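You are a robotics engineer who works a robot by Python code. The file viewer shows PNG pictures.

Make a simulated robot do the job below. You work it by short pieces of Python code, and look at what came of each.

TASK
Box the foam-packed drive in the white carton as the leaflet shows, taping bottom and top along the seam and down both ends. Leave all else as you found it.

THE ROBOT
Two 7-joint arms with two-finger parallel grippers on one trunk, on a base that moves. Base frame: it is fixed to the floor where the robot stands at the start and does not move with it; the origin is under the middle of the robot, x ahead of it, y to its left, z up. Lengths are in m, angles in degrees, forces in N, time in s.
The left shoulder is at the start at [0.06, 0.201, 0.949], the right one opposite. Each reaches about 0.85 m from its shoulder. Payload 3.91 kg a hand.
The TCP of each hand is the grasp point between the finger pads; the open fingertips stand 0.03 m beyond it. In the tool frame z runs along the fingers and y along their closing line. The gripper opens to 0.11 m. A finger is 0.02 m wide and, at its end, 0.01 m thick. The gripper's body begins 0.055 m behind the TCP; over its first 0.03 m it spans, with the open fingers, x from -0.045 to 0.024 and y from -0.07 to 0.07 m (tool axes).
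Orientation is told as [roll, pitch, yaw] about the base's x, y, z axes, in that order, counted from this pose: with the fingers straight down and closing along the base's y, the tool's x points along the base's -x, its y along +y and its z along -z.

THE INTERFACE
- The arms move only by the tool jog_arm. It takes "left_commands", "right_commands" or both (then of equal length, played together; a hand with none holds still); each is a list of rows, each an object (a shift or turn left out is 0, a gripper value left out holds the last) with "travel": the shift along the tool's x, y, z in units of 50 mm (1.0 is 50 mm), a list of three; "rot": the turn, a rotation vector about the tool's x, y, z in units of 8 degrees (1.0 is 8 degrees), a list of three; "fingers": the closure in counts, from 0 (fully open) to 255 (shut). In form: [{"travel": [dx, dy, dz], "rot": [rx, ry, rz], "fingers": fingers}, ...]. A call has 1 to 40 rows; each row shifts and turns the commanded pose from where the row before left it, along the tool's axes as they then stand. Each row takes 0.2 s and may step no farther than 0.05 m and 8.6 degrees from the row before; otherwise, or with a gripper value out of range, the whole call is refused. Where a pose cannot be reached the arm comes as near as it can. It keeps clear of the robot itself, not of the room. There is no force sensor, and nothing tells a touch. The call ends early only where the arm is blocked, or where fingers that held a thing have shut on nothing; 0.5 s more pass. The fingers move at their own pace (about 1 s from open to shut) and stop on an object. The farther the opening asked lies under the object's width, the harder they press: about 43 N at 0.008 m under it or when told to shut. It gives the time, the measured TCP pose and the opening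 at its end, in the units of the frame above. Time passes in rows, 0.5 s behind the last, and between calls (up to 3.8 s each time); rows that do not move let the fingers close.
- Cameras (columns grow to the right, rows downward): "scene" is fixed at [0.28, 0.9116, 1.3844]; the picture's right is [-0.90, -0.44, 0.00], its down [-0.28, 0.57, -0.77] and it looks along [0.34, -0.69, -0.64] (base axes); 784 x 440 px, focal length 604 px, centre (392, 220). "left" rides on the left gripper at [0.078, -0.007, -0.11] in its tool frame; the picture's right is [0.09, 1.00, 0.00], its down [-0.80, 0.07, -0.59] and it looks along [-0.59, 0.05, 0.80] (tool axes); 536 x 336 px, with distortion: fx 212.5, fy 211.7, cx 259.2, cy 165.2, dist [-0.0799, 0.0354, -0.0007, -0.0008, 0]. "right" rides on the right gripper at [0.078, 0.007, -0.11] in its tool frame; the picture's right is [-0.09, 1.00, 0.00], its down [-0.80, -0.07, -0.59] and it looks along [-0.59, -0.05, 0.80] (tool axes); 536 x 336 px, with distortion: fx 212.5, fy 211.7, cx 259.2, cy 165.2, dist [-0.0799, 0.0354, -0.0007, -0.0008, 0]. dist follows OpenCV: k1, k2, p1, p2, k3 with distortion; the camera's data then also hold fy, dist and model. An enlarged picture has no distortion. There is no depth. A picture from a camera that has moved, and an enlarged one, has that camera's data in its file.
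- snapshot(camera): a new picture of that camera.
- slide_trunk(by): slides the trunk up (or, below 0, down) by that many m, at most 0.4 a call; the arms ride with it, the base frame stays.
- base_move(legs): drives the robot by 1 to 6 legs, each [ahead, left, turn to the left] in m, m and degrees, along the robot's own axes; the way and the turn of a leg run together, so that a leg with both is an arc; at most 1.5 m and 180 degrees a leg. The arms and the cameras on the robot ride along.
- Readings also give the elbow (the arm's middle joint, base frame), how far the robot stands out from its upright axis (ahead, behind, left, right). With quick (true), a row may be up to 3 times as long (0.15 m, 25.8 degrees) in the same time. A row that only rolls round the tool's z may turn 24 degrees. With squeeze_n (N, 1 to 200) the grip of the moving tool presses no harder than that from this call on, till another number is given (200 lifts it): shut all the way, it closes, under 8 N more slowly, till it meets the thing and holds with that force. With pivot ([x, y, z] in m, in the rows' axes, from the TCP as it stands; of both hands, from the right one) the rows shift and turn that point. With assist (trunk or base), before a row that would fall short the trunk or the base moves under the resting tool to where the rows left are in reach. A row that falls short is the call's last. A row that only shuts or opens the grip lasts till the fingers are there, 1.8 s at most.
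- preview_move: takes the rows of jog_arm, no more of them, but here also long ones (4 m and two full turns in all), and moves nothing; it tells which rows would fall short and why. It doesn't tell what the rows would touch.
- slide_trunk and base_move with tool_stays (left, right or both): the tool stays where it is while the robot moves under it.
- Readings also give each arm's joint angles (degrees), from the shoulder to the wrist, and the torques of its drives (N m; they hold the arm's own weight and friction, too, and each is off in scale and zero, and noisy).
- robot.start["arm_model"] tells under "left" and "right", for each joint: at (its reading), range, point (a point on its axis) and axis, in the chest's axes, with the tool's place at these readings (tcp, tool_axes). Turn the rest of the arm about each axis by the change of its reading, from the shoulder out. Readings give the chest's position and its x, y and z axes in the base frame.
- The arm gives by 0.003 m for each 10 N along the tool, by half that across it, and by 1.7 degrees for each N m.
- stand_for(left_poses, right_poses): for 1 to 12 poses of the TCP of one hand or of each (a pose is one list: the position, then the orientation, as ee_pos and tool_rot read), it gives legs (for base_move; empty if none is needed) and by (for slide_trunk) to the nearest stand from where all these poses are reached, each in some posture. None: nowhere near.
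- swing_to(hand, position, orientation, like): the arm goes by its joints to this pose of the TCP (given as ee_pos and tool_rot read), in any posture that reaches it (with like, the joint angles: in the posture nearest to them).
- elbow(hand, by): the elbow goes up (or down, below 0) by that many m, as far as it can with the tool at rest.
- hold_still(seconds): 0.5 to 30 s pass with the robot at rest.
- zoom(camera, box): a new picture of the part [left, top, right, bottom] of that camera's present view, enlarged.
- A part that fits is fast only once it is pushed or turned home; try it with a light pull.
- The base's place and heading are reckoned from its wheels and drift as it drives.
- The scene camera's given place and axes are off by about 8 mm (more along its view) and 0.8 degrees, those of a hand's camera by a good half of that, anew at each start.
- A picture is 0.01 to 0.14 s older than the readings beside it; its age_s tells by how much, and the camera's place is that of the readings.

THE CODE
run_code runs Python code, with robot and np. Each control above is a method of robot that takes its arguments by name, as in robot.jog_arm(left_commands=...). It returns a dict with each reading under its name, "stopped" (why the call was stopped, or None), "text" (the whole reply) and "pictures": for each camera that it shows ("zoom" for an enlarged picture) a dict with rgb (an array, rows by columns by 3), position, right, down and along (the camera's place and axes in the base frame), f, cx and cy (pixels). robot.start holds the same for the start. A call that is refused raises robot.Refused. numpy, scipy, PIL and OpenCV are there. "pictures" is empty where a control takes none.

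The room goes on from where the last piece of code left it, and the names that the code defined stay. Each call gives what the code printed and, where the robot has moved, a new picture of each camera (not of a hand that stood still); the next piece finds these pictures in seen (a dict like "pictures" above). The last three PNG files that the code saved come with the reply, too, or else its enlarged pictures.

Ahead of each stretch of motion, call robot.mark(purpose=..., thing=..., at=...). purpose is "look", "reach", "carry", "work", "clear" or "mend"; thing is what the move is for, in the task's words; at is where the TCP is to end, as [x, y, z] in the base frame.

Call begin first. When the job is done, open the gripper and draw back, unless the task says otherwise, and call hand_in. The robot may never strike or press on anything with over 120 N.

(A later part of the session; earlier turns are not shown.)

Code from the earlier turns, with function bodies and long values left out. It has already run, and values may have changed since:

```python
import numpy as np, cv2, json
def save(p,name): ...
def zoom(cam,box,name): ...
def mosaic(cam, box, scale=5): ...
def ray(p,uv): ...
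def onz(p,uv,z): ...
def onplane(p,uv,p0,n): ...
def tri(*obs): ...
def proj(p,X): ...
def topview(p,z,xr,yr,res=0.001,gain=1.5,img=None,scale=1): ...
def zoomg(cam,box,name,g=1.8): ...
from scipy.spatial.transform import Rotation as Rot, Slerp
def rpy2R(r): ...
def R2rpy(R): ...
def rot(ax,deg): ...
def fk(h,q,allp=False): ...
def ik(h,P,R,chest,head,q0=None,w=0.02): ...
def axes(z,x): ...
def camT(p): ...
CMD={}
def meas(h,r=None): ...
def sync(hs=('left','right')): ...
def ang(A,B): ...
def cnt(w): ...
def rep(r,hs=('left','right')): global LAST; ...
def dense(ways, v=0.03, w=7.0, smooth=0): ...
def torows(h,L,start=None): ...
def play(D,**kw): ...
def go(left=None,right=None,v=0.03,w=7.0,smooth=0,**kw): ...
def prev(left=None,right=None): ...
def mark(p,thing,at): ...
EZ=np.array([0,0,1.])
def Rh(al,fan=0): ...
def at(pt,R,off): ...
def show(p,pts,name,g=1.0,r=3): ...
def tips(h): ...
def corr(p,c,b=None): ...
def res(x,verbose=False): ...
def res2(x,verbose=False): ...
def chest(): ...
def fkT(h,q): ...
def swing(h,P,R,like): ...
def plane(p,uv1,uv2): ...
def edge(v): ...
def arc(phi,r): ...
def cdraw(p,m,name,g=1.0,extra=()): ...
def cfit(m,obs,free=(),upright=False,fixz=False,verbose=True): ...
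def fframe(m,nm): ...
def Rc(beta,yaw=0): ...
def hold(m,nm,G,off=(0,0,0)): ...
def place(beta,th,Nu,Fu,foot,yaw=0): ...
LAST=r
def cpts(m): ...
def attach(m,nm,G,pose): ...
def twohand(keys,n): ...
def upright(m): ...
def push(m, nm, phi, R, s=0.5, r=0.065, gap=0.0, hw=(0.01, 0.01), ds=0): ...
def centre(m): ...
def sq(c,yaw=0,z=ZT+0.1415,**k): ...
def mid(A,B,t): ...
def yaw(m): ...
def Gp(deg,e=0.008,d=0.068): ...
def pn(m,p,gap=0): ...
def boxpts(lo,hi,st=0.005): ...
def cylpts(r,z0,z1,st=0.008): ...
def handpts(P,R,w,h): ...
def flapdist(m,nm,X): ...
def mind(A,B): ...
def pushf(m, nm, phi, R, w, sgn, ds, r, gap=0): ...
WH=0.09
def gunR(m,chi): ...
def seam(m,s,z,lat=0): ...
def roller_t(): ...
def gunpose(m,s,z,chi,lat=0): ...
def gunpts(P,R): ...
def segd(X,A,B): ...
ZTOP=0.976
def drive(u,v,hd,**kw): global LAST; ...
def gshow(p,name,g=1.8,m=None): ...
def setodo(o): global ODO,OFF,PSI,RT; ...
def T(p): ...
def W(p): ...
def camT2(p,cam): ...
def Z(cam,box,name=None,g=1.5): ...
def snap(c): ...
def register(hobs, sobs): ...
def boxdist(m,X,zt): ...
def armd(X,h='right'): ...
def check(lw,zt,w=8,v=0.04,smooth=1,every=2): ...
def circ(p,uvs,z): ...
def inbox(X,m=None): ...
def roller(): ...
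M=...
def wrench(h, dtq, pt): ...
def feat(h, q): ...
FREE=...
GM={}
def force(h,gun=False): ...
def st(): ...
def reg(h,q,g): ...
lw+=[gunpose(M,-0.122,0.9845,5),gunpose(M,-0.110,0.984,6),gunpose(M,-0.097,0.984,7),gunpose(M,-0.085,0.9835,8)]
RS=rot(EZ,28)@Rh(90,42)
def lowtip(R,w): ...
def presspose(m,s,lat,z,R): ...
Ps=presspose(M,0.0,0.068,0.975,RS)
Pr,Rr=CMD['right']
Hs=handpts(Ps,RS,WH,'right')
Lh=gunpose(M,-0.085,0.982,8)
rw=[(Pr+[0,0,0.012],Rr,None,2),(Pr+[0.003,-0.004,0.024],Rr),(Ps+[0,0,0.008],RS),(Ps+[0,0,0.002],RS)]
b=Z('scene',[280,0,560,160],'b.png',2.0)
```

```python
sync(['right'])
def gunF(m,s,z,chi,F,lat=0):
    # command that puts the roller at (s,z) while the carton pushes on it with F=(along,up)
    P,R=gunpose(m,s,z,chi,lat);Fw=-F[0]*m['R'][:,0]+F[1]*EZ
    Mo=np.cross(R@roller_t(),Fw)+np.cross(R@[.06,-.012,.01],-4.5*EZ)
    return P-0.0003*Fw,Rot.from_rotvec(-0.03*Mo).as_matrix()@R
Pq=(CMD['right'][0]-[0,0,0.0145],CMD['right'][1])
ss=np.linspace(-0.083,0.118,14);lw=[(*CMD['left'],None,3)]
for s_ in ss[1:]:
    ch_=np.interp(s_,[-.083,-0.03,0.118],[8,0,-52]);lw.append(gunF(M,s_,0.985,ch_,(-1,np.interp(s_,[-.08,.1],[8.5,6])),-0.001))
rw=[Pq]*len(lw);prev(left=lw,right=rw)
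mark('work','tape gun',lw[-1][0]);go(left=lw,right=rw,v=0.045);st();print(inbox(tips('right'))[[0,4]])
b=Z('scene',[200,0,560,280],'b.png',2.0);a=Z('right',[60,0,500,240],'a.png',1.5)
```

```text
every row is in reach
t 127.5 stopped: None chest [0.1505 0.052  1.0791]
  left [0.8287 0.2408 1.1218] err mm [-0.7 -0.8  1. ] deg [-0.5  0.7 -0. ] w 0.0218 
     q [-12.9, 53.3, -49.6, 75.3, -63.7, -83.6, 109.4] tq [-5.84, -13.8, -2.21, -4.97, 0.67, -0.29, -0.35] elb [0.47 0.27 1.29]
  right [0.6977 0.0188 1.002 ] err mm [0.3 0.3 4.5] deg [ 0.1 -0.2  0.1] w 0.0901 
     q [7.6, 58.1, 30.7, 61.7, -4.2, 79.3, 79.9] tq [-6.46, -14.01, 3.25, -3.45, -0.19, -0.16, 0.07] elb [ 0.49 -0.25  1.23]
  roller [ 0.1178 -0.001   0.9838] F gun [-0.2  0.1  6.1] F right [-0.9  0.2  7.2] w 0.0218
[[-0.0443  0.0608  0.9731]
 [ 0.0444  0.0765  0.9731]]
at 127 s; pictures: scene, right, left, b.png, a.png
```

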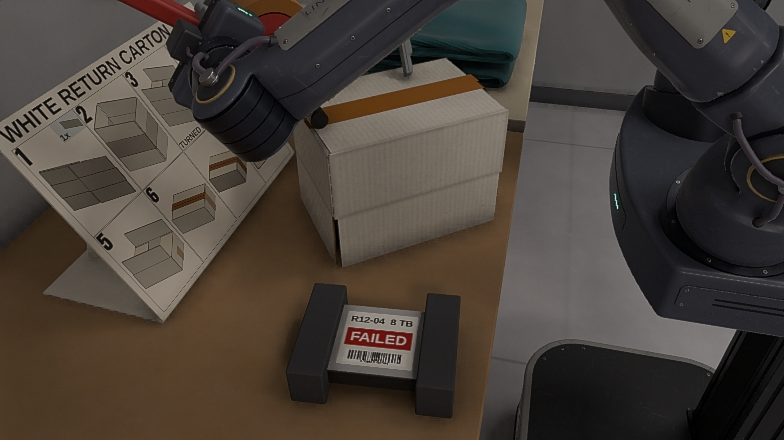

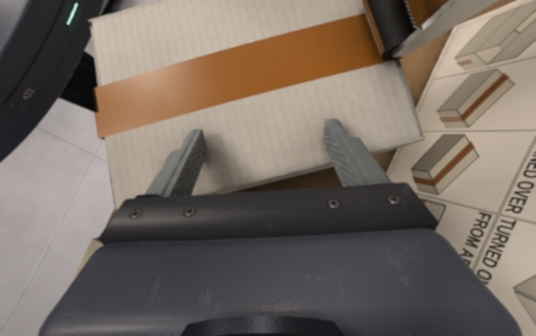

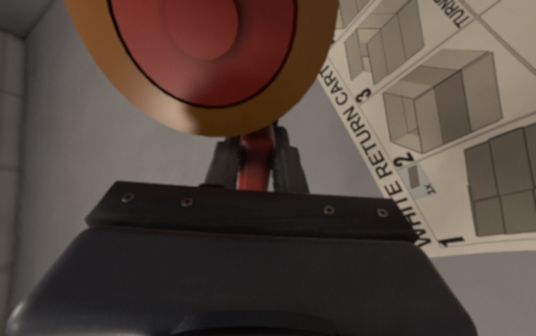

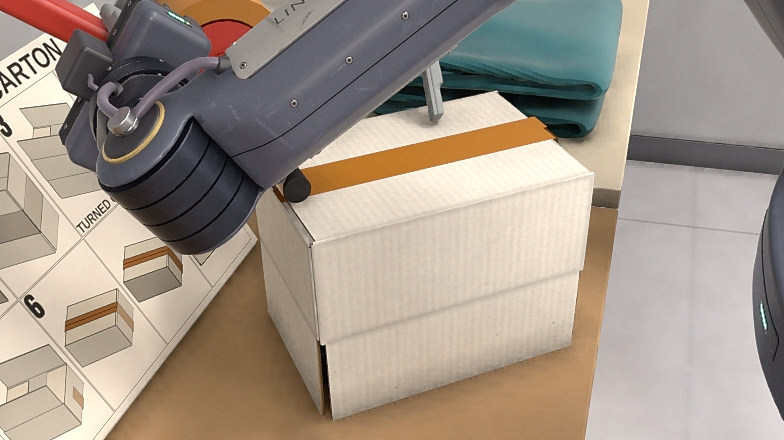

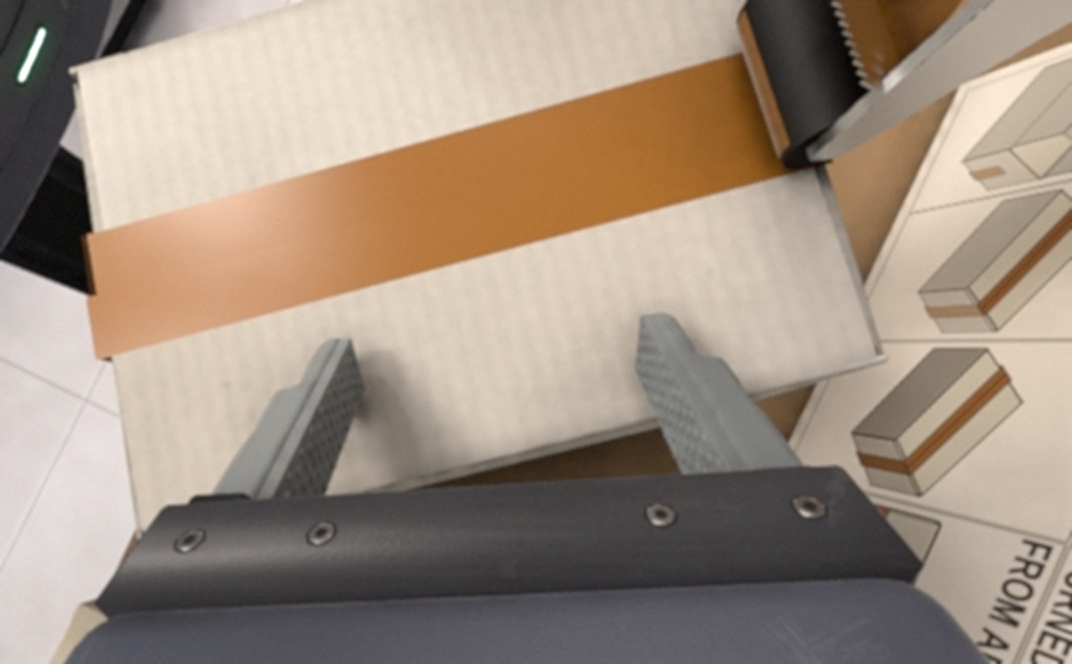

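```python
Pq=(CMD['right'][0]-[0,0,0.006],CMD['right'][1])
lw=[gunF(M,0.127,0.9835,-55,(0,5))]
for a_ in(20,45,70,90):
    t=np.radians(a_);lw.append(gunF(M,0.1315+0.0125*np.sin(t),0.968+0.0145*np.cos(t),-57,(4*np.sin(t),4.5*np.cos(t))))
for z in(0.958,0.947,0.936,0.926,0.918): lw.append(gunF(M,0.144,z,-58,(4,0)))
def leafd(X): return ((0.866+0.054*(X[:,1]+0.025)+0.575*(X[:,2]-0.785)-X[:,0])*0.867).min()
print([round(leafd(np.vstack(list({**gunpts(p,r),**handpts(p,r,.022,'left')}.values()))),3) for p,r in lw[::3]])
rw=[Pq]*len(lw);prev(left=lw,right=rw)
mark('work','tape gun',lw[-1][0]);go(left=lw[:6],right=rw[:6]);st()
if 2<(force('left',1)@M['R'])[0]*-1<7: go(left=lw[6:]);st()
b=Z('scene',[220,80,400,280],'b.png',2.0);a=Z('right',[300,0,536,150],'a.png',1.5)
```

```text
[np.float64(0.141), np.float64(0.116), np.float64(0.099), np.float64(0.084)]
every row is in reach
t 129.0 stopped: None chest [0.1502 0.0521 1.0791]
  left [0.8597 0.2645 1.0814] err mm [-0.2  0.1 -0.8] deg [ 0.7 -0.6  0.5] w 0.0219 
     q [-5.5, 61.0, -47.4, 64.7, -61.5, -84.1, 117.3] tq [-8.03, -17.97, -0.9, -5.9, 1.47, -1.54, 0.69] elb [0.5  0.29 1.24]
  right [0.6976 0.0189 1.0017] err mm [ 0.2  0.5 10.2] deg [ 0.4 -0.1 -0. ] w 0.0901 
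     q [8.4, 58.6, 32.3, 61.6, -5.3, 79.4, 80.5] tq [-5.19, -9.38, 0.66, -1.96, -1.68, -1.42, -0.04] elb [ 0.49 -0.25  1.23]
  roller [0.1419 0.0005 0.9581] F gun [2.6 0.5 0.3] F right [-5.3  0.5 18.8] w 0.0219
t 130.2 stopped: None chest [0.1503 0.052  1.0791]
  left [0.8599 0.265  1.0423] err mm [-0.   0.6  0.1] deg [ 0.6 -0.6  0.2] w 0.0218 
     q [-3.2, 64.8, -45.5, 64.1, -60.3, -84.8, 113.7] tq [-8.24, -18.91, -0.74, -5.49, 1.55, -1.57, 0.6] elb [0.51 0.29 1.22]
  roller [ 0.1421 -0.0002  0.9193] F gun [2.  0.1 0.1] F right [-4.9  0.4 18.6] w 0.0218
at 130 s; pictures: scene, left, b.png, a.png
```

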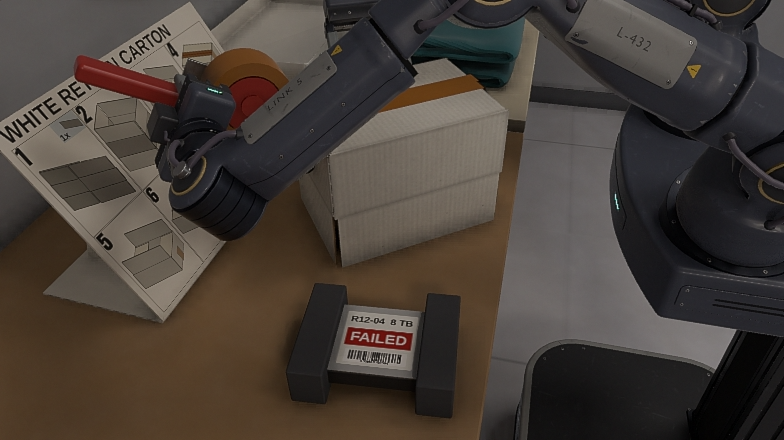

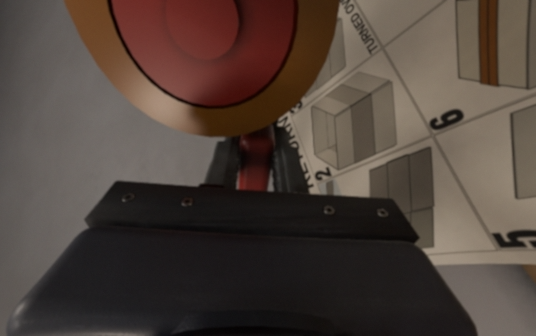

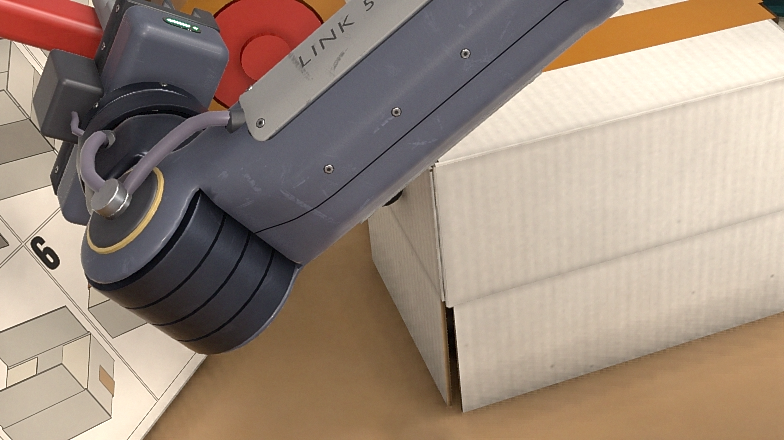

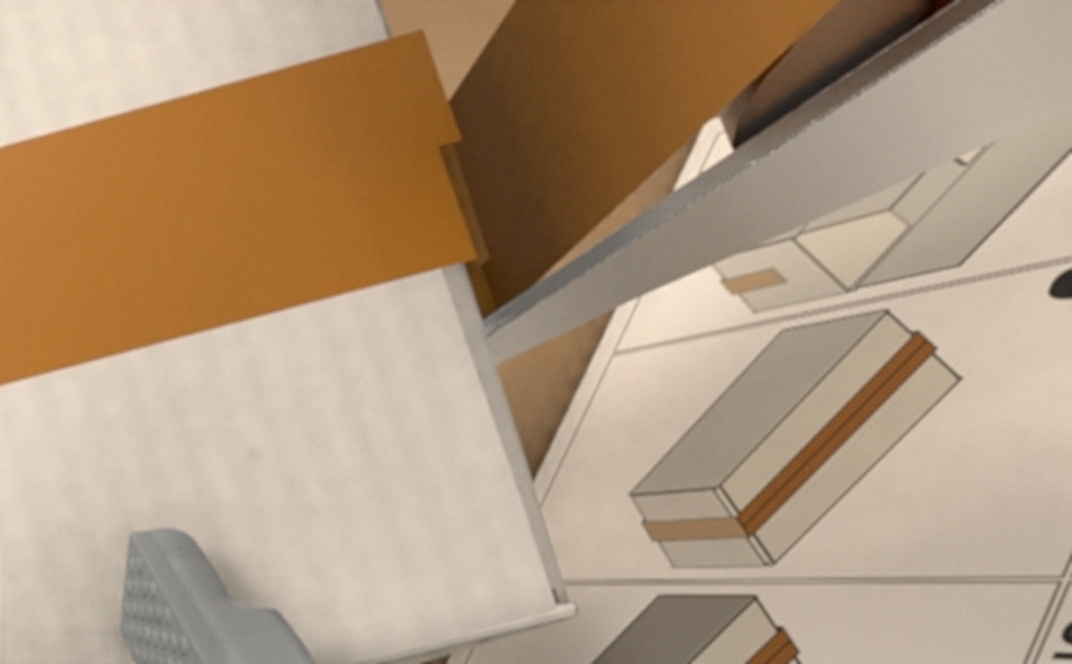

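```python
def gvec(h,b_,chi):
    c=np.radians(chi);return np.array([-h*np.sin(c)-b_*np.cos(c),h*np.cos(c)-b_*np.sin(c)])
SW=0.1297;BL=(0.0115,0.0236)
def cutpose(zb,chi,F):
    v=gvec(*BL,chi);return gunF(M,SW+max(0.0125,-v[0]),zb-v[1],chi,(F,0))
zb=0.916+0.025
for ch_ in(-58,-45,-38,-30,-22):
    v=gvec(*BL,ch_);rc=np.array([SW+max(0.0125,-v[0]),zb-v[1]]);print(ch_,v,rc,np.linalg.norm(rc+gvec(.105,.058,ch_)-[SW,0.974])-0.053)
lw=[(*gunF(M,SW+0.0125,0.916,-58,(5,0)),None,2)]+[(*cutpose(zb,c_,4.5),None,2) for c_ in(-48,-38,-31)]
prev(left=lw);mark('work','tape gun',lw[-1][0]);go(left=lw);st()
b=Z('scene',[250,90,380,220],'b.png',2.0);a=Z('right',[300,0,536,150],'a.png',1.5)
```

```text
-58 [-0.0028  0.0261] [0.1422 0.9149] 0.031287392945978855
-45 [-0.0086  0.0248] [0.1422 0.9162] 0.020422301007160464
-38 [-0.0115  0.0236] [0.1422 0.9174] 0.016389087647173346
-30 [-0.0147  0.0218] [0.1444 0.9192] 0.01434365028156872
-22 [-0.0176  0.0195] [0.1473 0.9215] 0.0136517188358777
every row is in reach
t 132.4 stopped: None chest [0.1504 0.0523 1.0787]
  left [0.8049 0.2226 1.0939] err mm [0.8 2.3 3.1] deg [ 1.1 -1.6  0.4] w 0.0219 
     q [-16.9, 55.2, -52.4, 83.6, -59.2, -86.9, 81.9] tq [-8.79, -12.73, 1.16, -2.78, -0.21, -2.44, 1.16] elb [0.47 0.24 1.29]
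  roller [ 0.1457 -0.0002  0.9218] F gun [ 7.5 -1.   4.8] F right [-5.5  0.3 18.9] w 0.0219
at 132 s; pictures: scene, left, b.png, a.png
```

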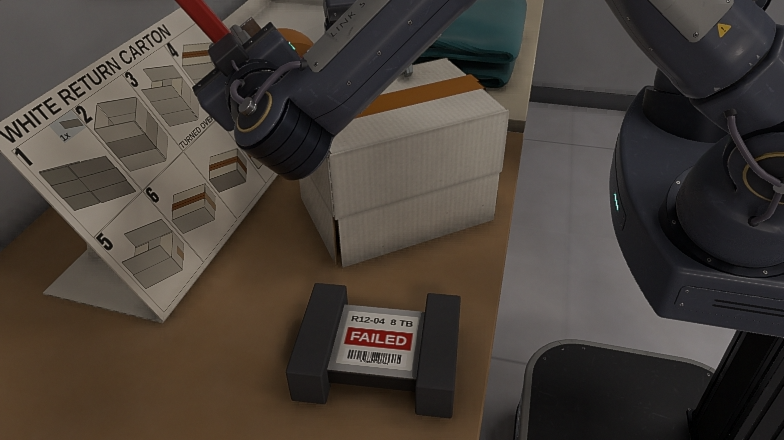

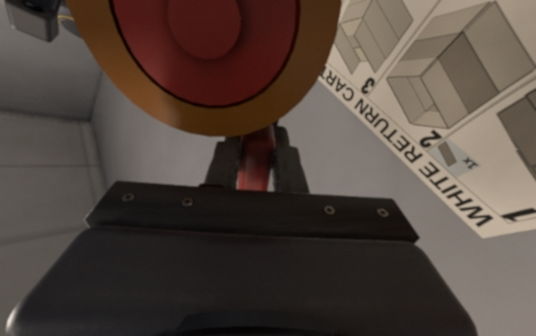

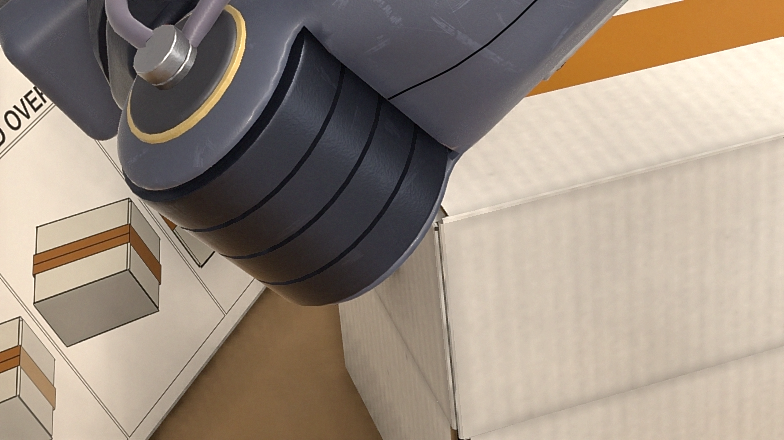

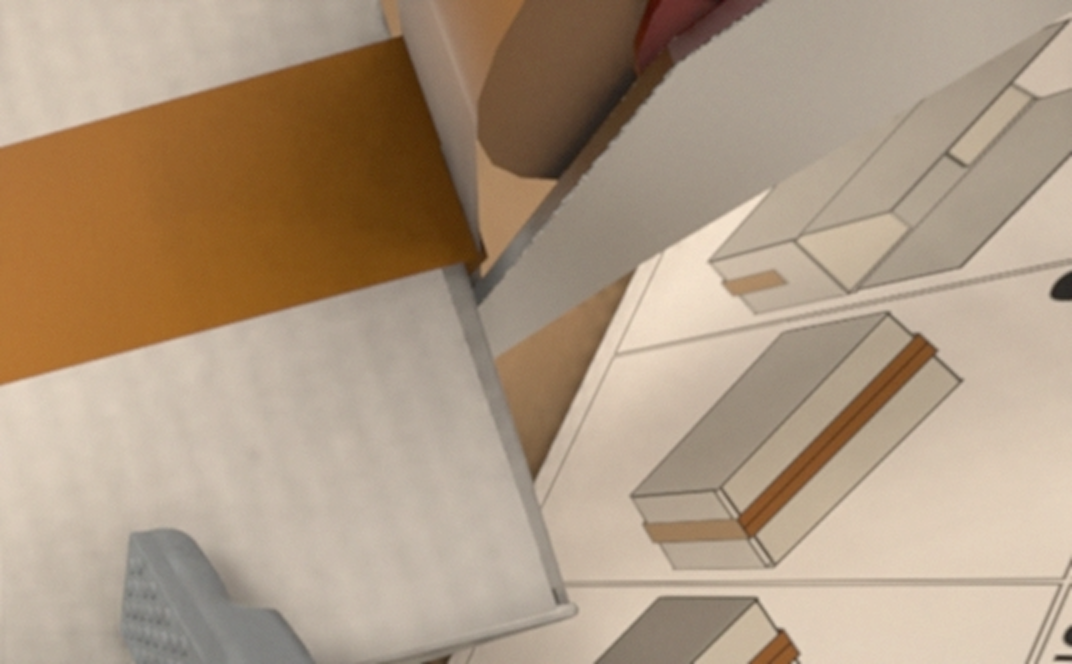

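```python
tS=-M['R'][:,0];nF=M['R'][:,1]
Rk=axes(np.array([0.62,0.22,-0.75]),np.array([0.55,0.6,0.6]));Pk=seam(M,0.165,1.16,0.135)-Rk@[.078,.007,-.11];print(Pk,inbox(Pk))
g0=gunF(M,SW+0.019,0.919,-36,(0,0))
print(mind(handpts(Pk,Rk,0.09,'right'),gunpts(*g0)),boxdist(M,np.vstack(list(handpts(Pk,Rk,0.09,'right').values())),ZTOP),leafd(np.vstack(list(handpts(Pk,Rk,0.09,'right').values()))))
Pr,Rr=CMD['right'];hold_side=(Pr.copy(),Rr.copy())
rw=[(Pr,Rr,None,2),(Pr+[0.005,-0.005,0.035],Rr),(Pk,Rk)];prev(right=rw)
print([round(boxdist(M,np.vstack(list(handpts(p,r,0.09,'right').values())),ZTOP),3) for p,r,_ in dense({'right':rw},smooth=1)['right']])
```

```text
[0.8852 0.064  1.0279] [0.173  0.162  1.0279]
0.05090041501865506 0.045744923219582546 0.057559961867663566
every row is in reach
[np.float64(0.0), np.float64(0.0), np.float64(0.0), np.float64(0.013), np.float64(0.021), np.float64(0.02), np.float64(0.019), np.float64(0.018), np.float64(0.017), np.float64(0.016), np.float64(0.015), np.float64(0.014), np.float64(0.013), np.float64(0.012), np.float64(0.024), np.float64(0.038), np.float64(0.046)]
at 132 s; pictures: scene
```

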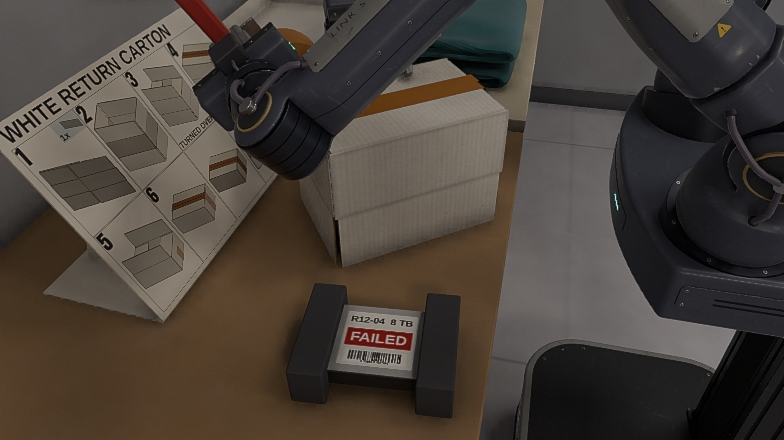

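```python
def vcam(h,P,R):
    s_=1 if h=='right' else -1
    return dict(position=P+R@[.078,.007*s_,-.11],right=R@[-.09*s_,1,0],down=R@[-.8,-.07*s_,-.59],along=R@[-.59,-.05*s_,.8],f=212.5,cx=259.2,cy=165.2)
uv=proj(vcam('right',Pk,Rk),seam(M,0.14,0.93));print(uv)
if 20<uv[0]<500 and 15<uv[1]<190:
    mark('look','tape',Pk);go(left=[g0]*3,right=rw,smooth=1);st()
    a=Z('right',[max(0,uv[0]-90),max(0,uv[1]-60),uv[0]+90,uv[1]+60],'a.png',1.8)
```

```text
[ 70.1326 220.2249]
at 132 s; pictures: none, as the robot has not moved
```

```python
Rk=axes(np.array([0.58,0.40,-0.72]),np.array([0.35,0.75,0.6]));Pk=seam(M,0.158,1.17,0.135)-Rk@[.078,.007,-.11];print(Pk,inbox(Pk))
Hk=handpts(Pk,Rk,0.09,'right');Xk=np.vstack(list(Hk.values()));cl=[mind(Hk,gunpts(*g0)),boxdist(M,Xk,ZTOP),leafd(Xk)];print(cl)
uv=proj(vcam('right',Pk,Rk),seam(M,0.14,0.93));print(uv)
rw=[(Pr,Rr,None,2),(Pr+[0.005,-0.005,0.035],Rr),(Pk,Rk)];prev(right=rw)
if 20<uv[0]<500 and 15<uv[1]<190 and min(cl)>0.018:
    mark('look','tape',Pk);go(left=[g0]*3,right=rw,smooth=1);st()
    a=Z('right',[max(0,uv[0]-90),max(0,uv[1]-60),uv[0]+90,uv[1]+60],'a.png',1.8)
```

```text
[0.8911 0.0684 1.0396] [0.1803 0.1621 1.0396]
[np.float64(0.06291060102656928), np.float64(0.04752393289199212), np.float64(0.05375420213484977)]
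[ 59.7544 182.3834]
every row is in reach
t 136.4 stopped: None chest [0.1523 0.0533 1.0784]
  left [0.8189 0.232  1.0851] err mm [-1.5 -1.2  0.5] deg [ 0.1 -0.3 -0.2] w 0.0219 
     q [-13.7, 56.9, -50.7, 78.9, -59.9, -86.5, 88.8] tq [-6.76, -16.97, -1.92, -5.78, 1.7, -1.24, 0.39] elb [0.49 0.26 1.28]
  right [0.8903 0.0699 1.0424] err mm [-0.8  1.5  2.8] deg [0.  0.1 0.2] w 0.0907 
     q [-14.3, 59.8, 5.0, 51.1, -10.8, 33.3, 136.9] tq [-7.11, -19.07, 3.42, -6.31, 0.22, -0.85, -0.01] elb [ 0.49 -0.14  1.26]
  roller [0.1465 0.0002 0.9197] F gun [ 0.1  0.5 -0.2] F right [-0.   0.1 -0. ] w 0.0219
at 136 s; pictures: scene, right, left, a.png
```

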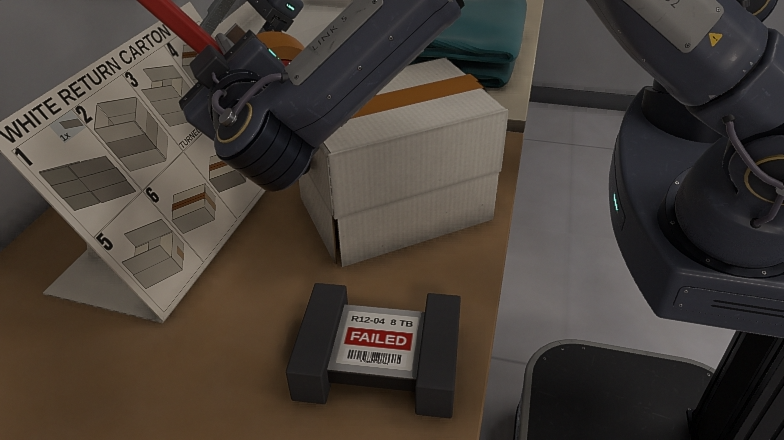

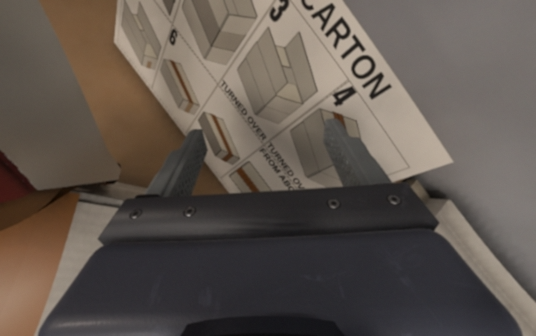

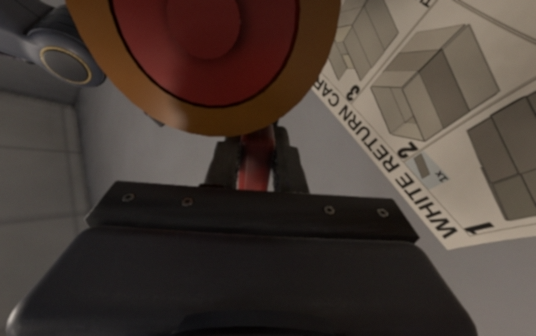

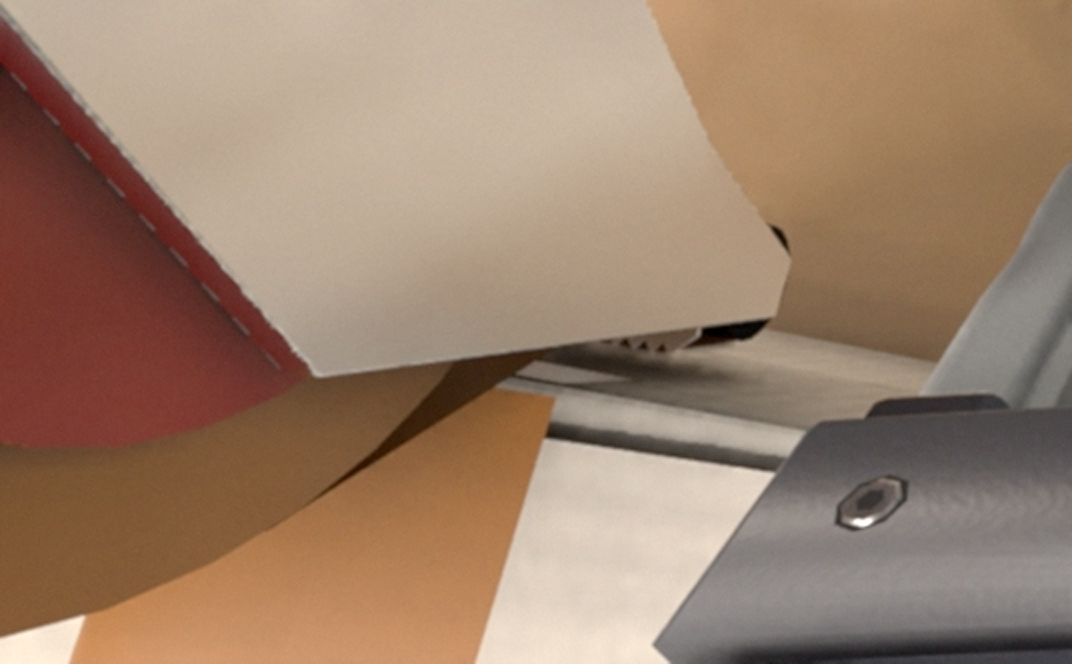

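```python
a=Z('right',[70,165,130,205],'a.png',2.6);b=Z('scene',[295,135,355,185],'b.png',3)
```

```text
at 136 s; pictures: a.png, b.png
```

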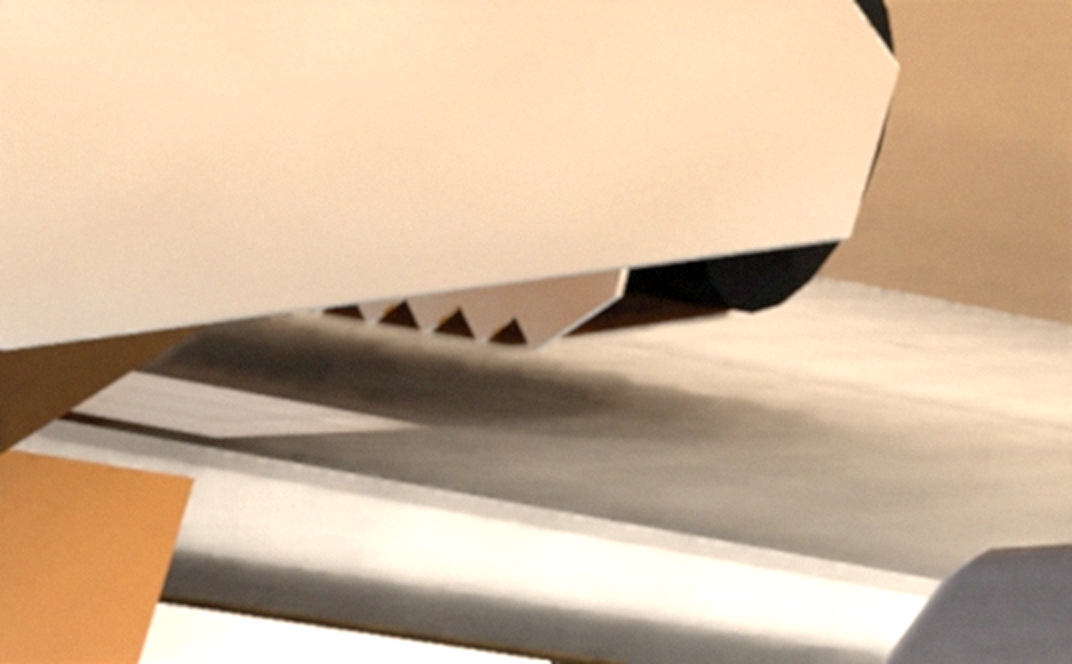

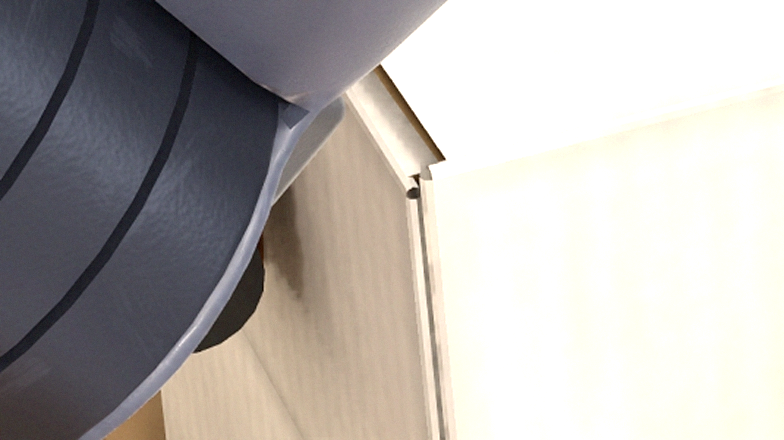

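```python
print(inbox(onplane(a,(425,427),seam(M,0.134,0.9),tS)))
lw=[gunpose(M,0.17,0.935,-33),gunpose(M,0.17,1.0,-22,-0.02),gunpose(M,0.16,1.06,-12,-0.05)]
Rn=axes(0.75*tS-0.25*nF-0.6*EZ,EZ);Pn=seam(M,-0.17,0.96,0.03)
rw=[(Pk+[-0.05,-0.05,0.01],Rk),(seam(M,-0.05,1.05,0.16),mid(Rk,Rn,.5)),(seam(M,-0.165,1.0,0.10),Rn)]
prev(left=lw,right=rw)
mark('clear','tape gun',lw[-1][0]);go(left=lw,right=rw,smooth=1,v=0.04)
b=Z('scene',[260,80,400,200],'b.png',2.2);a=Z('right',[20,20,420,260],'a.png',1.6)
```

```text
[0.134  0.0512 1.0078]
every row is in reach
t 140.0 stopped: None chest [0.1501 0.0523 1.0777]
  left [0.7401 0.2316 1.2425] err mm [ 0.  -1.9 -0.6] deg [-0.   0.1  0. ] w 0.0219 
     q [-34.1, 34.6, -66.3, 90.9, -72.0, -83.0, 76.6] tq [-4.88, -10.33, -1.51, -7.4, 1.93, -0.93, 0.26] elb [0.37 0.25 1.37]
  right [ 0.5803 -0.0977  1.0029] err mm [-1.3 -0.8  2.9] deg [ 0.1 -0.   0.1] w 0.0907 
     q [62.7, 29.1, 60.2, 125.9, 17.7, 16.0, 91.0] tq [-3.29, -10.51, 5.06, -3.17, 0.27, -0.01, 0.02] elb [ 0.29 -0.39  1.3 ]
at 140 s; pictures: scene, right, left, b.png, a.png
```

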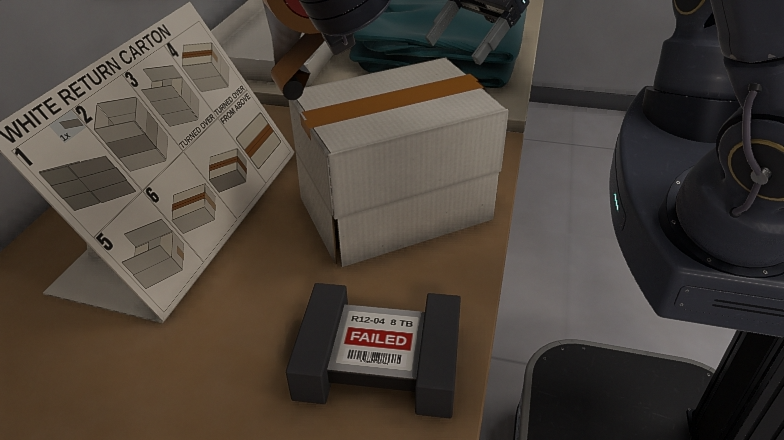

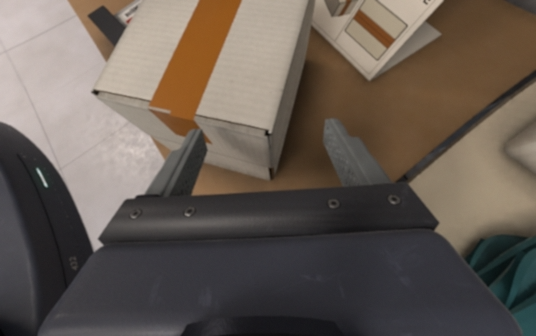

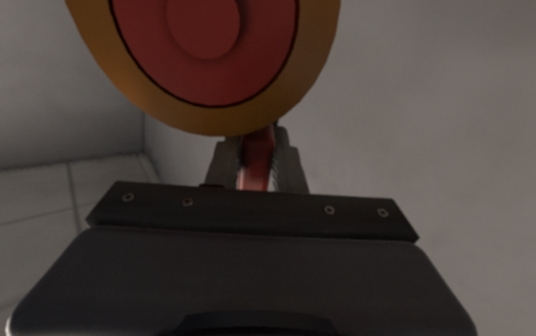

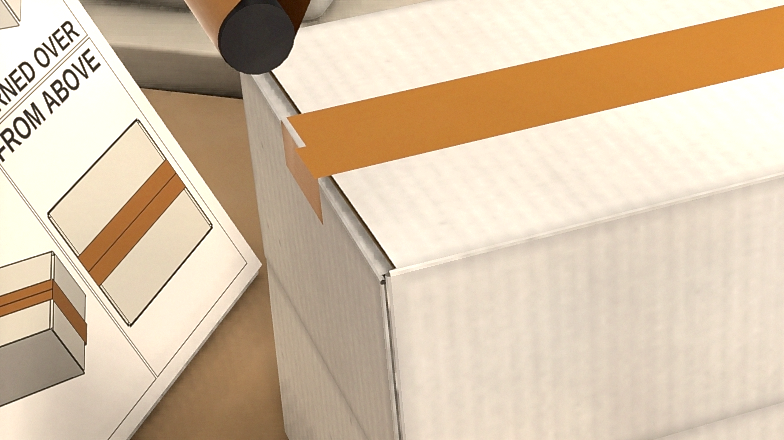

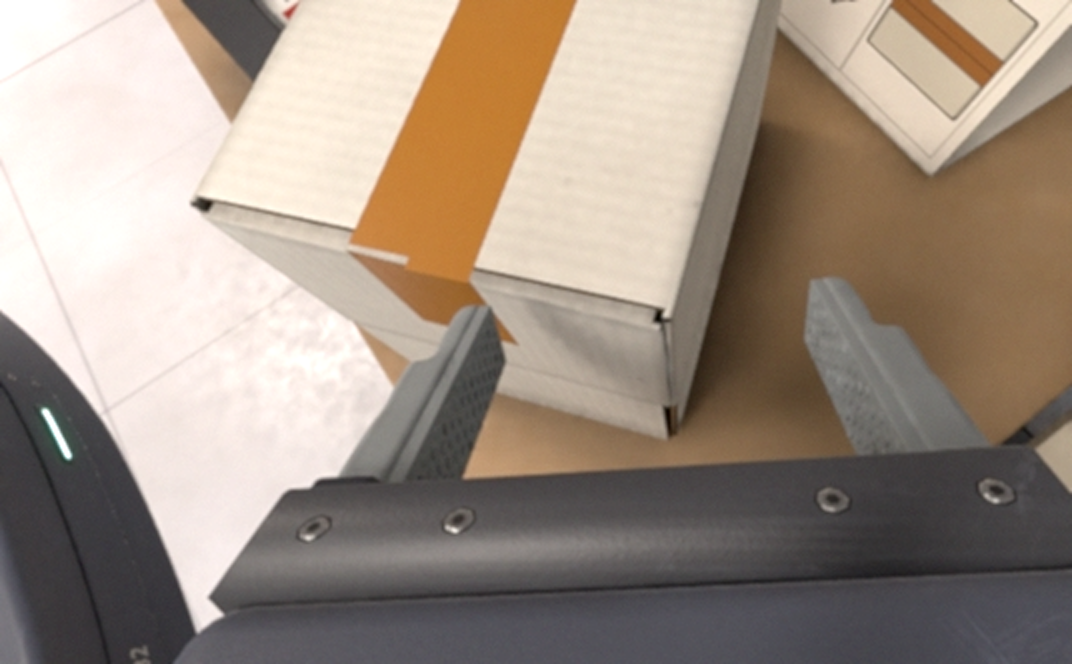

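```python
for uv in[(322,224),(320,181),(287,165),(284,122),(384,280)]: print(inbox(onplane(b,uv,seam(M,0.1345,0.9),tS)))
for uv in[(515,343),(470,283),(421,318),(350,254),(663,323),(665,405)]: print(inbox(onplane(a,uv,seam(M,-0.1345,0.9),tS)))
lf=Z('scene',[165,35,245,95],'a.png',2.0);lf2=Z('scene',[160,135,260,240],'b.png',2.0)
Z('scene',[295,100,345,150],'c.png',2.2);
```

```text
[ 0.1345 -0.0279  0.9573]
[ 0.1345 -0.0321  0.9775]
[0.1345 0.0132 0.9602]
[0.1345 0.0095 0.9802]
[ 0.1345 -0.1001  0.9758]
[-0.1345  0.0183  0.9007]
[-0.1345  0.0197  0.9601]
[-0.1345 -0.0287  0.9049]
[-0.1345 -0.0287  0.9623]
[-0.1345  0.0929  0.9626]
[-0.1345  0.0895  0.8544]
at 140 s; pictures: a.png, b.png, c.png
```

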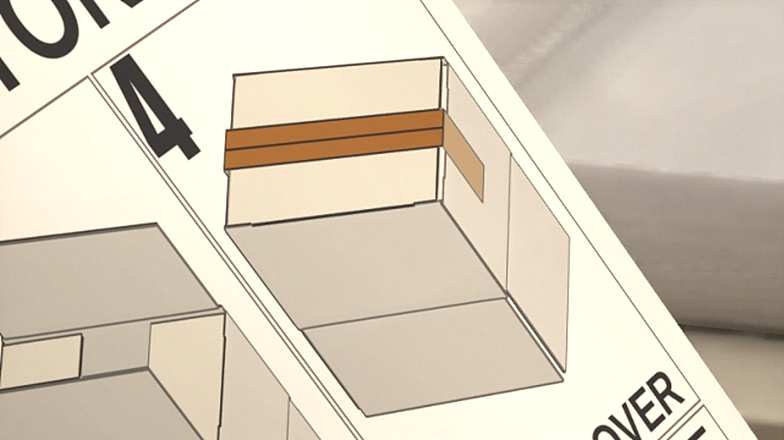

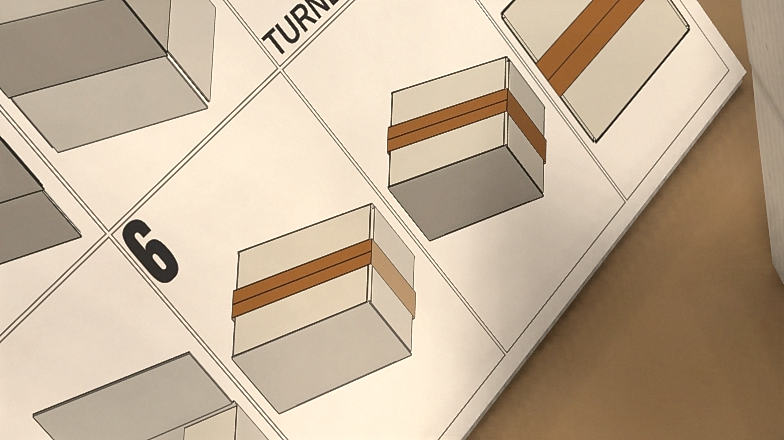

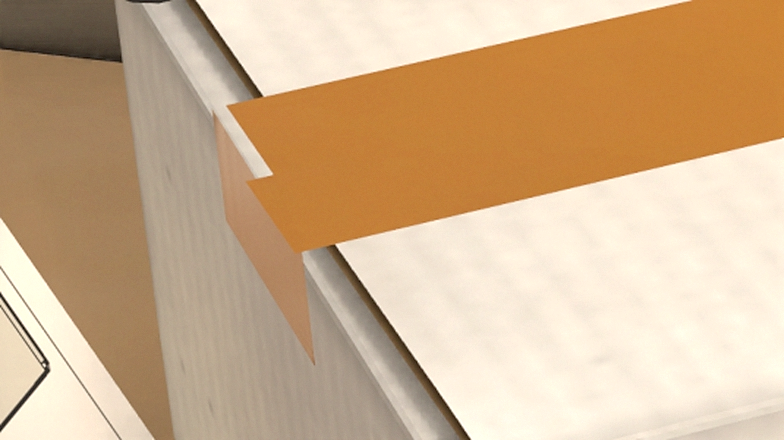

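```python
Ph,Rhs=hold_side
rw=[(seam(M,-0.12,1.035,0.125),mid(Rn,Rhs,.4)),(Ph+[0,0,0.03],Rhs),(Ph+[0,0,0.004],Rhs),(Ph,Rhs),(Ph,Rhs)]
lw=[gunpose(M,0.05,1.04,-4,-0.05),gunpose(M,-0.11,1.02,2,-0.03),gunpose(M,-0.162,1.005,3,-0.005),gunpose(M,-0.166,0.955,3),gunpose(M,-0.158,0.916,4)]
def check2(lw,rw,zt,wr,gun=True,wl=0.022,v=0.035,w=7,smooth=1,every=2):
    D=dense({'left':lw,'right':rw},v,w,smooth);out=[]
    for (p,r,_),(p2,r2,_) in list(zip(D['left'],D['right']))[::-every][::-1]:
        G_={**(gunpts(p,r) if gun else {}),**handpts(p,r,wl,'left')};H=handpts(p2,r2,wr,'right');X=np.vstack(list(G_.values()));X2=np.vstack(list(H.values()))
        out.append([round(1000*x) for x in(boxdist(M,X,zt),boxdist(M,X2,zt),mind(G_,H))])
    print(out);return np.array(out)
ck=check2(lw,rw,ZTOP,0.09);prev(left=lw,right=rw)
if ck[:,2].min()>15 and ck[:,0].min()>5:
    mark('mend','tape gun',lw[-1][0]);go(left=lw,right=rw,v=0.035,smooth=1);st();print(inbox(tips('right'))[[0,4]])
```

```text
[[70, 22, 267], [59, 23, 200], [50, 29, 145], [43, 24, 96], [36, 20, 57], [28, 10, 72], [21, 0, 95], [18, 0, 102], [12, 0, 106]]
every row is in reach
t 145.0 stopped: None chest [0.1494 0.053  1.08  ]
  left [ 0.4813 -0.0345  1.0921] err mm [-0.5 -0.3 -1.1] deg [ 0.2  0.4 -0.2] w 0.0218 
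     q [-60.5, 35.5, -21.6, 145.4, -10.8, -74.9, -3.8] tq [-2.23, -8.74, -0.2, -3.89, -0.05, -2.09, 0.23] elb [0.3  0.19 1.4 ]
  right [0.6966 0.0172 1.0026] err mm [-0.8 -1.3 11.1] deg [0.8 0.2 0.5] w 0.09 
     q [12.7, 61.9, 43.1, 60.9, -14.4, 80.9, 85.3] tq [-3.27, -9.99, -0.51, -0.9, -2.34, -0.7, -0.03] elb [ 0.5  -0.26  1.21]
  roller [-0.1589 -0.0012  0.9147] F gun [ 0.2 -0.   0.1] F right [-2.  -1.3 19.9] w 0.0218
[[-0.0461  0.0613  0.9738]
 [ 0.0426  0.0764  0.9738]]
at 145 s; pictures: scene, right, left
```

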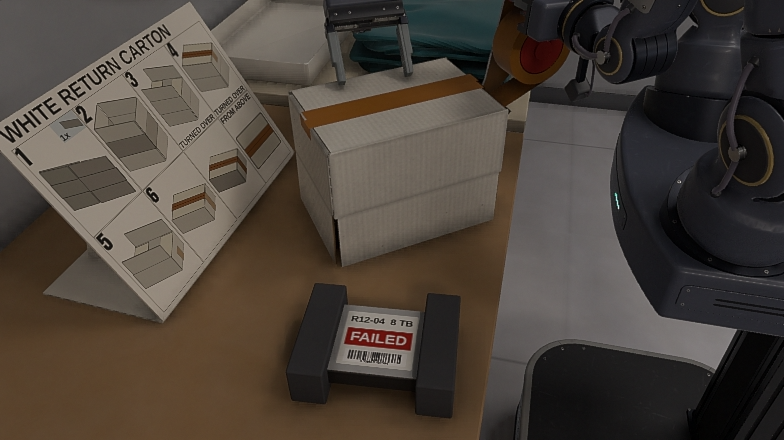

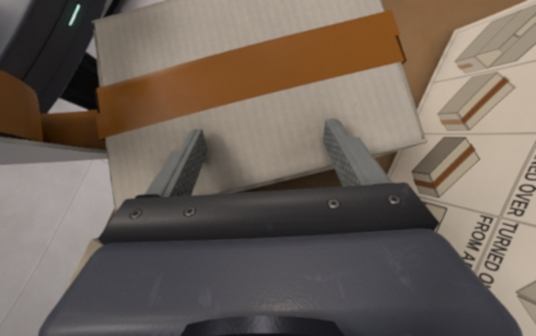

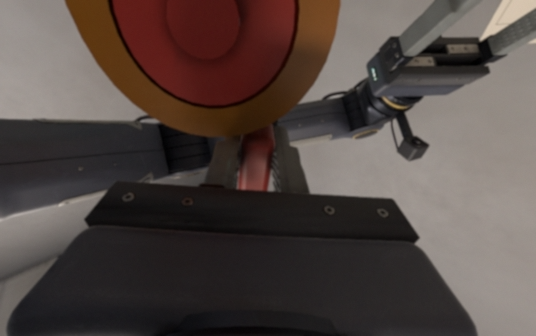

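```python
def stroke(m,dz,s0=-0.1485,s1=0.142,lat=0):
    A=[(*gunF(m,s0,0.914+dz,4,(-4.5,0),lat),None,3)]+[gunF(m,s0,z+dz,4,(-4.5,0),lat) for z in(0.918,0.928,0.939,0.95,0.961,0.970)]
    for a_ in(25,50,70,90):
        t=np.radians(a_);A.append(gunF(m,s0+0.0125-0.0125*np.cos(t)+0.004*np.sin(t),dz+0.971+0.0145*np.sin(t),4,(-4.5*np.cos(t),5*np.sin(t)),lat))
    A+=[gunF(m,s_,0.9853+dz,c_,(-0.5,f_),lat) for s_,c_,f_ in[(-0.120,5,6),(-0.103,6,7),(-0.085,6,8)]]
    B=[gunF(m,s_,np.interp(s_,[-.08,.12],[.985,.984])+dz,np.interp(s_,[-.085,-0.03,0.118],[6,0,-52]),(-0.5,np.interp(s_,[-.08,.1],[8,6])),lat) for s_ in np.linspace(-0.085,0.118,13)[1:]]
    C=[gunF(m,s1-0.015,0.9835+dz,-55,(0,5),lat)]
    for a_ in(20,45,70,90):
        t=np.radians(a_);C.append(gunF(m,s1-0.0125+0.0125*np.sin(t),dz+0.968+0.0145*np.cos(t),-57,(4.5*np.sin(t),4.5*np.cos(t)),lat))
    C+=[gunF(m,s1,z+dz,-58,(4.5,0),lat) for z in(0.957,0.945,0.932,0.919,0.906,0.895,0.888)]
    return A,B,C
A_,B_,C_=stroke(M,0);print(leafd(np.vstack(list({**gunpts(*C_[-1]),**handpts(*C_[-1],.022,'left')}.values()))))
prev(left=A_+B_+C_)
mark('work','tape gun',C_[-1][0]);go(left=A_+B_+C_,v=0.045,w=8.4);st()
a=Z('right',[60,0,536,240],'a.png',1.5);b=Z('scene',[220,80,400,280],'b.png',2.0)
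```

```text
0.07039157021346402
every row is in reach
t 153.4 stopped: None chest [0.1496 0.0529 1.078 ]
  left [0.8599 0.2655 1.0129] err mm [1.7 2.4 0.7] deg [ 0.8 -0.8  0.1] w 0.0218 
     q [5.4, 63.1, -28.3, 63.3, -72.1, -77.8, 107.6] tq [-7.84, -18.21, 1.53, -5.5, 1.29, -1.86, 0.73] elb [0.51 0.33 1.21]
  roller [ 0.1428 -0.0011  0.8894] F gun [3.1 0.1 0.3] F right [-3.7 -0.1 19.8] w 0.0218
at 153 s; pictures: scene, left, a.png, b.png
```

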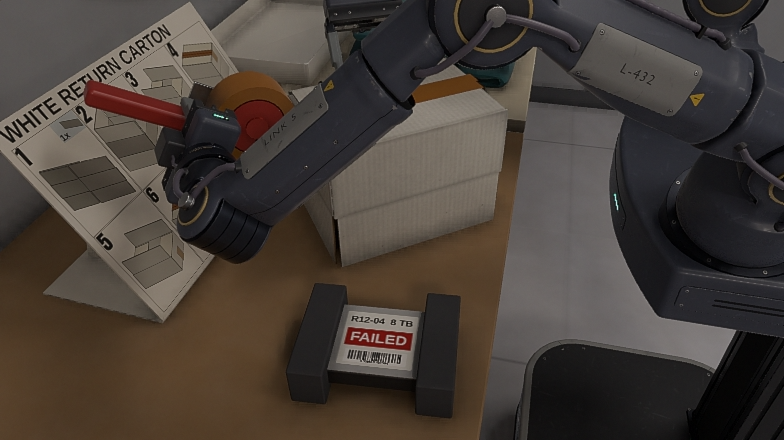

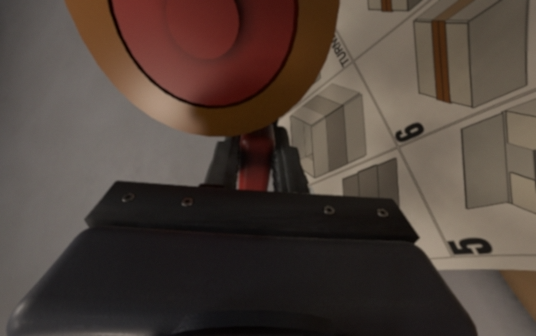

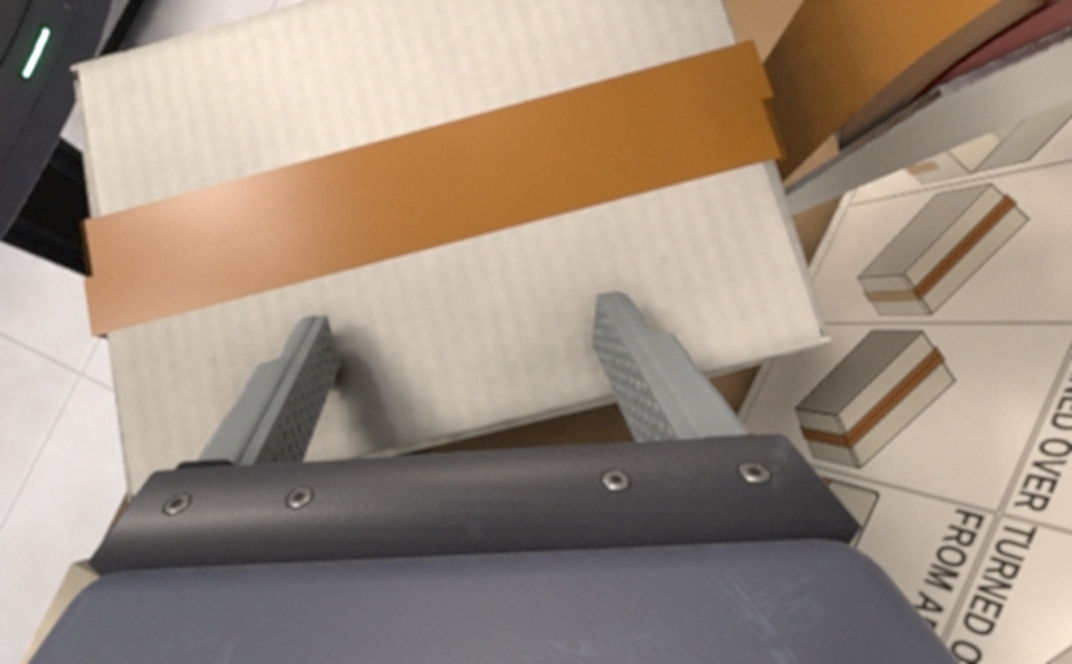

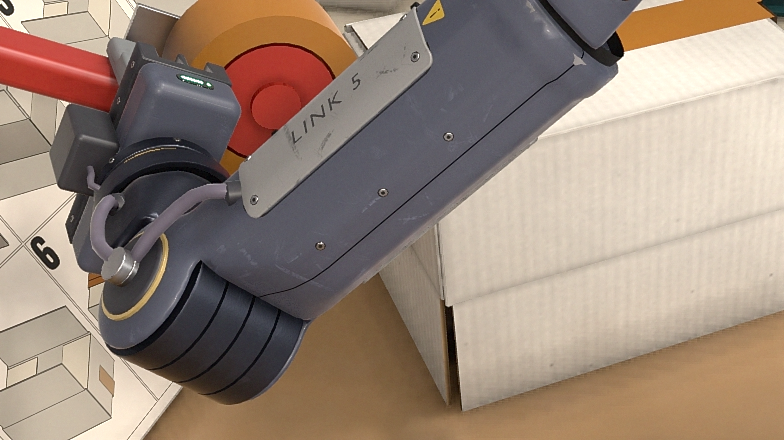

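```python
BL=(0.0095,0.0248)
def cut(m,dz,SW=0.1297,lat=0):
    out=[]
    for c_,z in[(-49,0.889),(-41,0.891),(-36,0.895),(-33,0.897)]:
        s_=SW+max(0.0125,-gvec(*BL,c_)[0]);out.append((*gunF(m,s_,z+dz,c_,(5,0),lat),None,2))
    return out
mark('work','tape gun',cut(M,0)[-1][0]);go(left=cut(M,0));st()
a=Z('right',[300,0,536,150],'a.png',1.5)
mark('clear','tape gun',gunpose(M,0.168,0.905,-36)[0]);go(left=[(*gunpose(M,0.168,0.905,-36),None,3)]);st()
b=Z('scene',[260,110,360,220],'b.png',2.4)
```

```text
t 155.3 stopped: None chest [0.1495 0.0532 1.0781]
  left [0.8138 0.2315 1.0695] err mm [4.1 6.8 3. ] deg [ 1.8 -2.   0.6] w 0.0223 
     q [-4.2, 51.1, -32.2, 81.2, -70.3, -77.0, 77.4] tq [-11.24, -12.08, 4.29, -0.64, -1.33, -3.19, 1.47] elb [0.47 0.31 1.28]
  roller [ 0.154  -0.0024  0.8989] F gun [11.  -2.4  6.8] F right [-9.8  0.  20.6] w 0.0223
t 156.5 stopped: None chest [0.1507 0.053  1.0788]
  left [0.8348 0.2444 1.0709] err mm [-0.7 -0.7  0.3] deg [ 0.3 -0.3  0. ] w 0.0221 
     q [-1.5, 53.9, -31.6, 73.4, -71.7, -77.1, 85.4] tq [-6.67, -18.03, 0.72, -5.94, 1.71, -1.41, 0.39] elb [0.48 0.32 1.27]
  roller [ 0.1682 -0.      0.9047] F gun [ 0.3  0.1 -0. ] F right [-6.8 -0.7 19.7] w 0.0221
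at 156 s; pictures: scene, left, a.png, b.png
```

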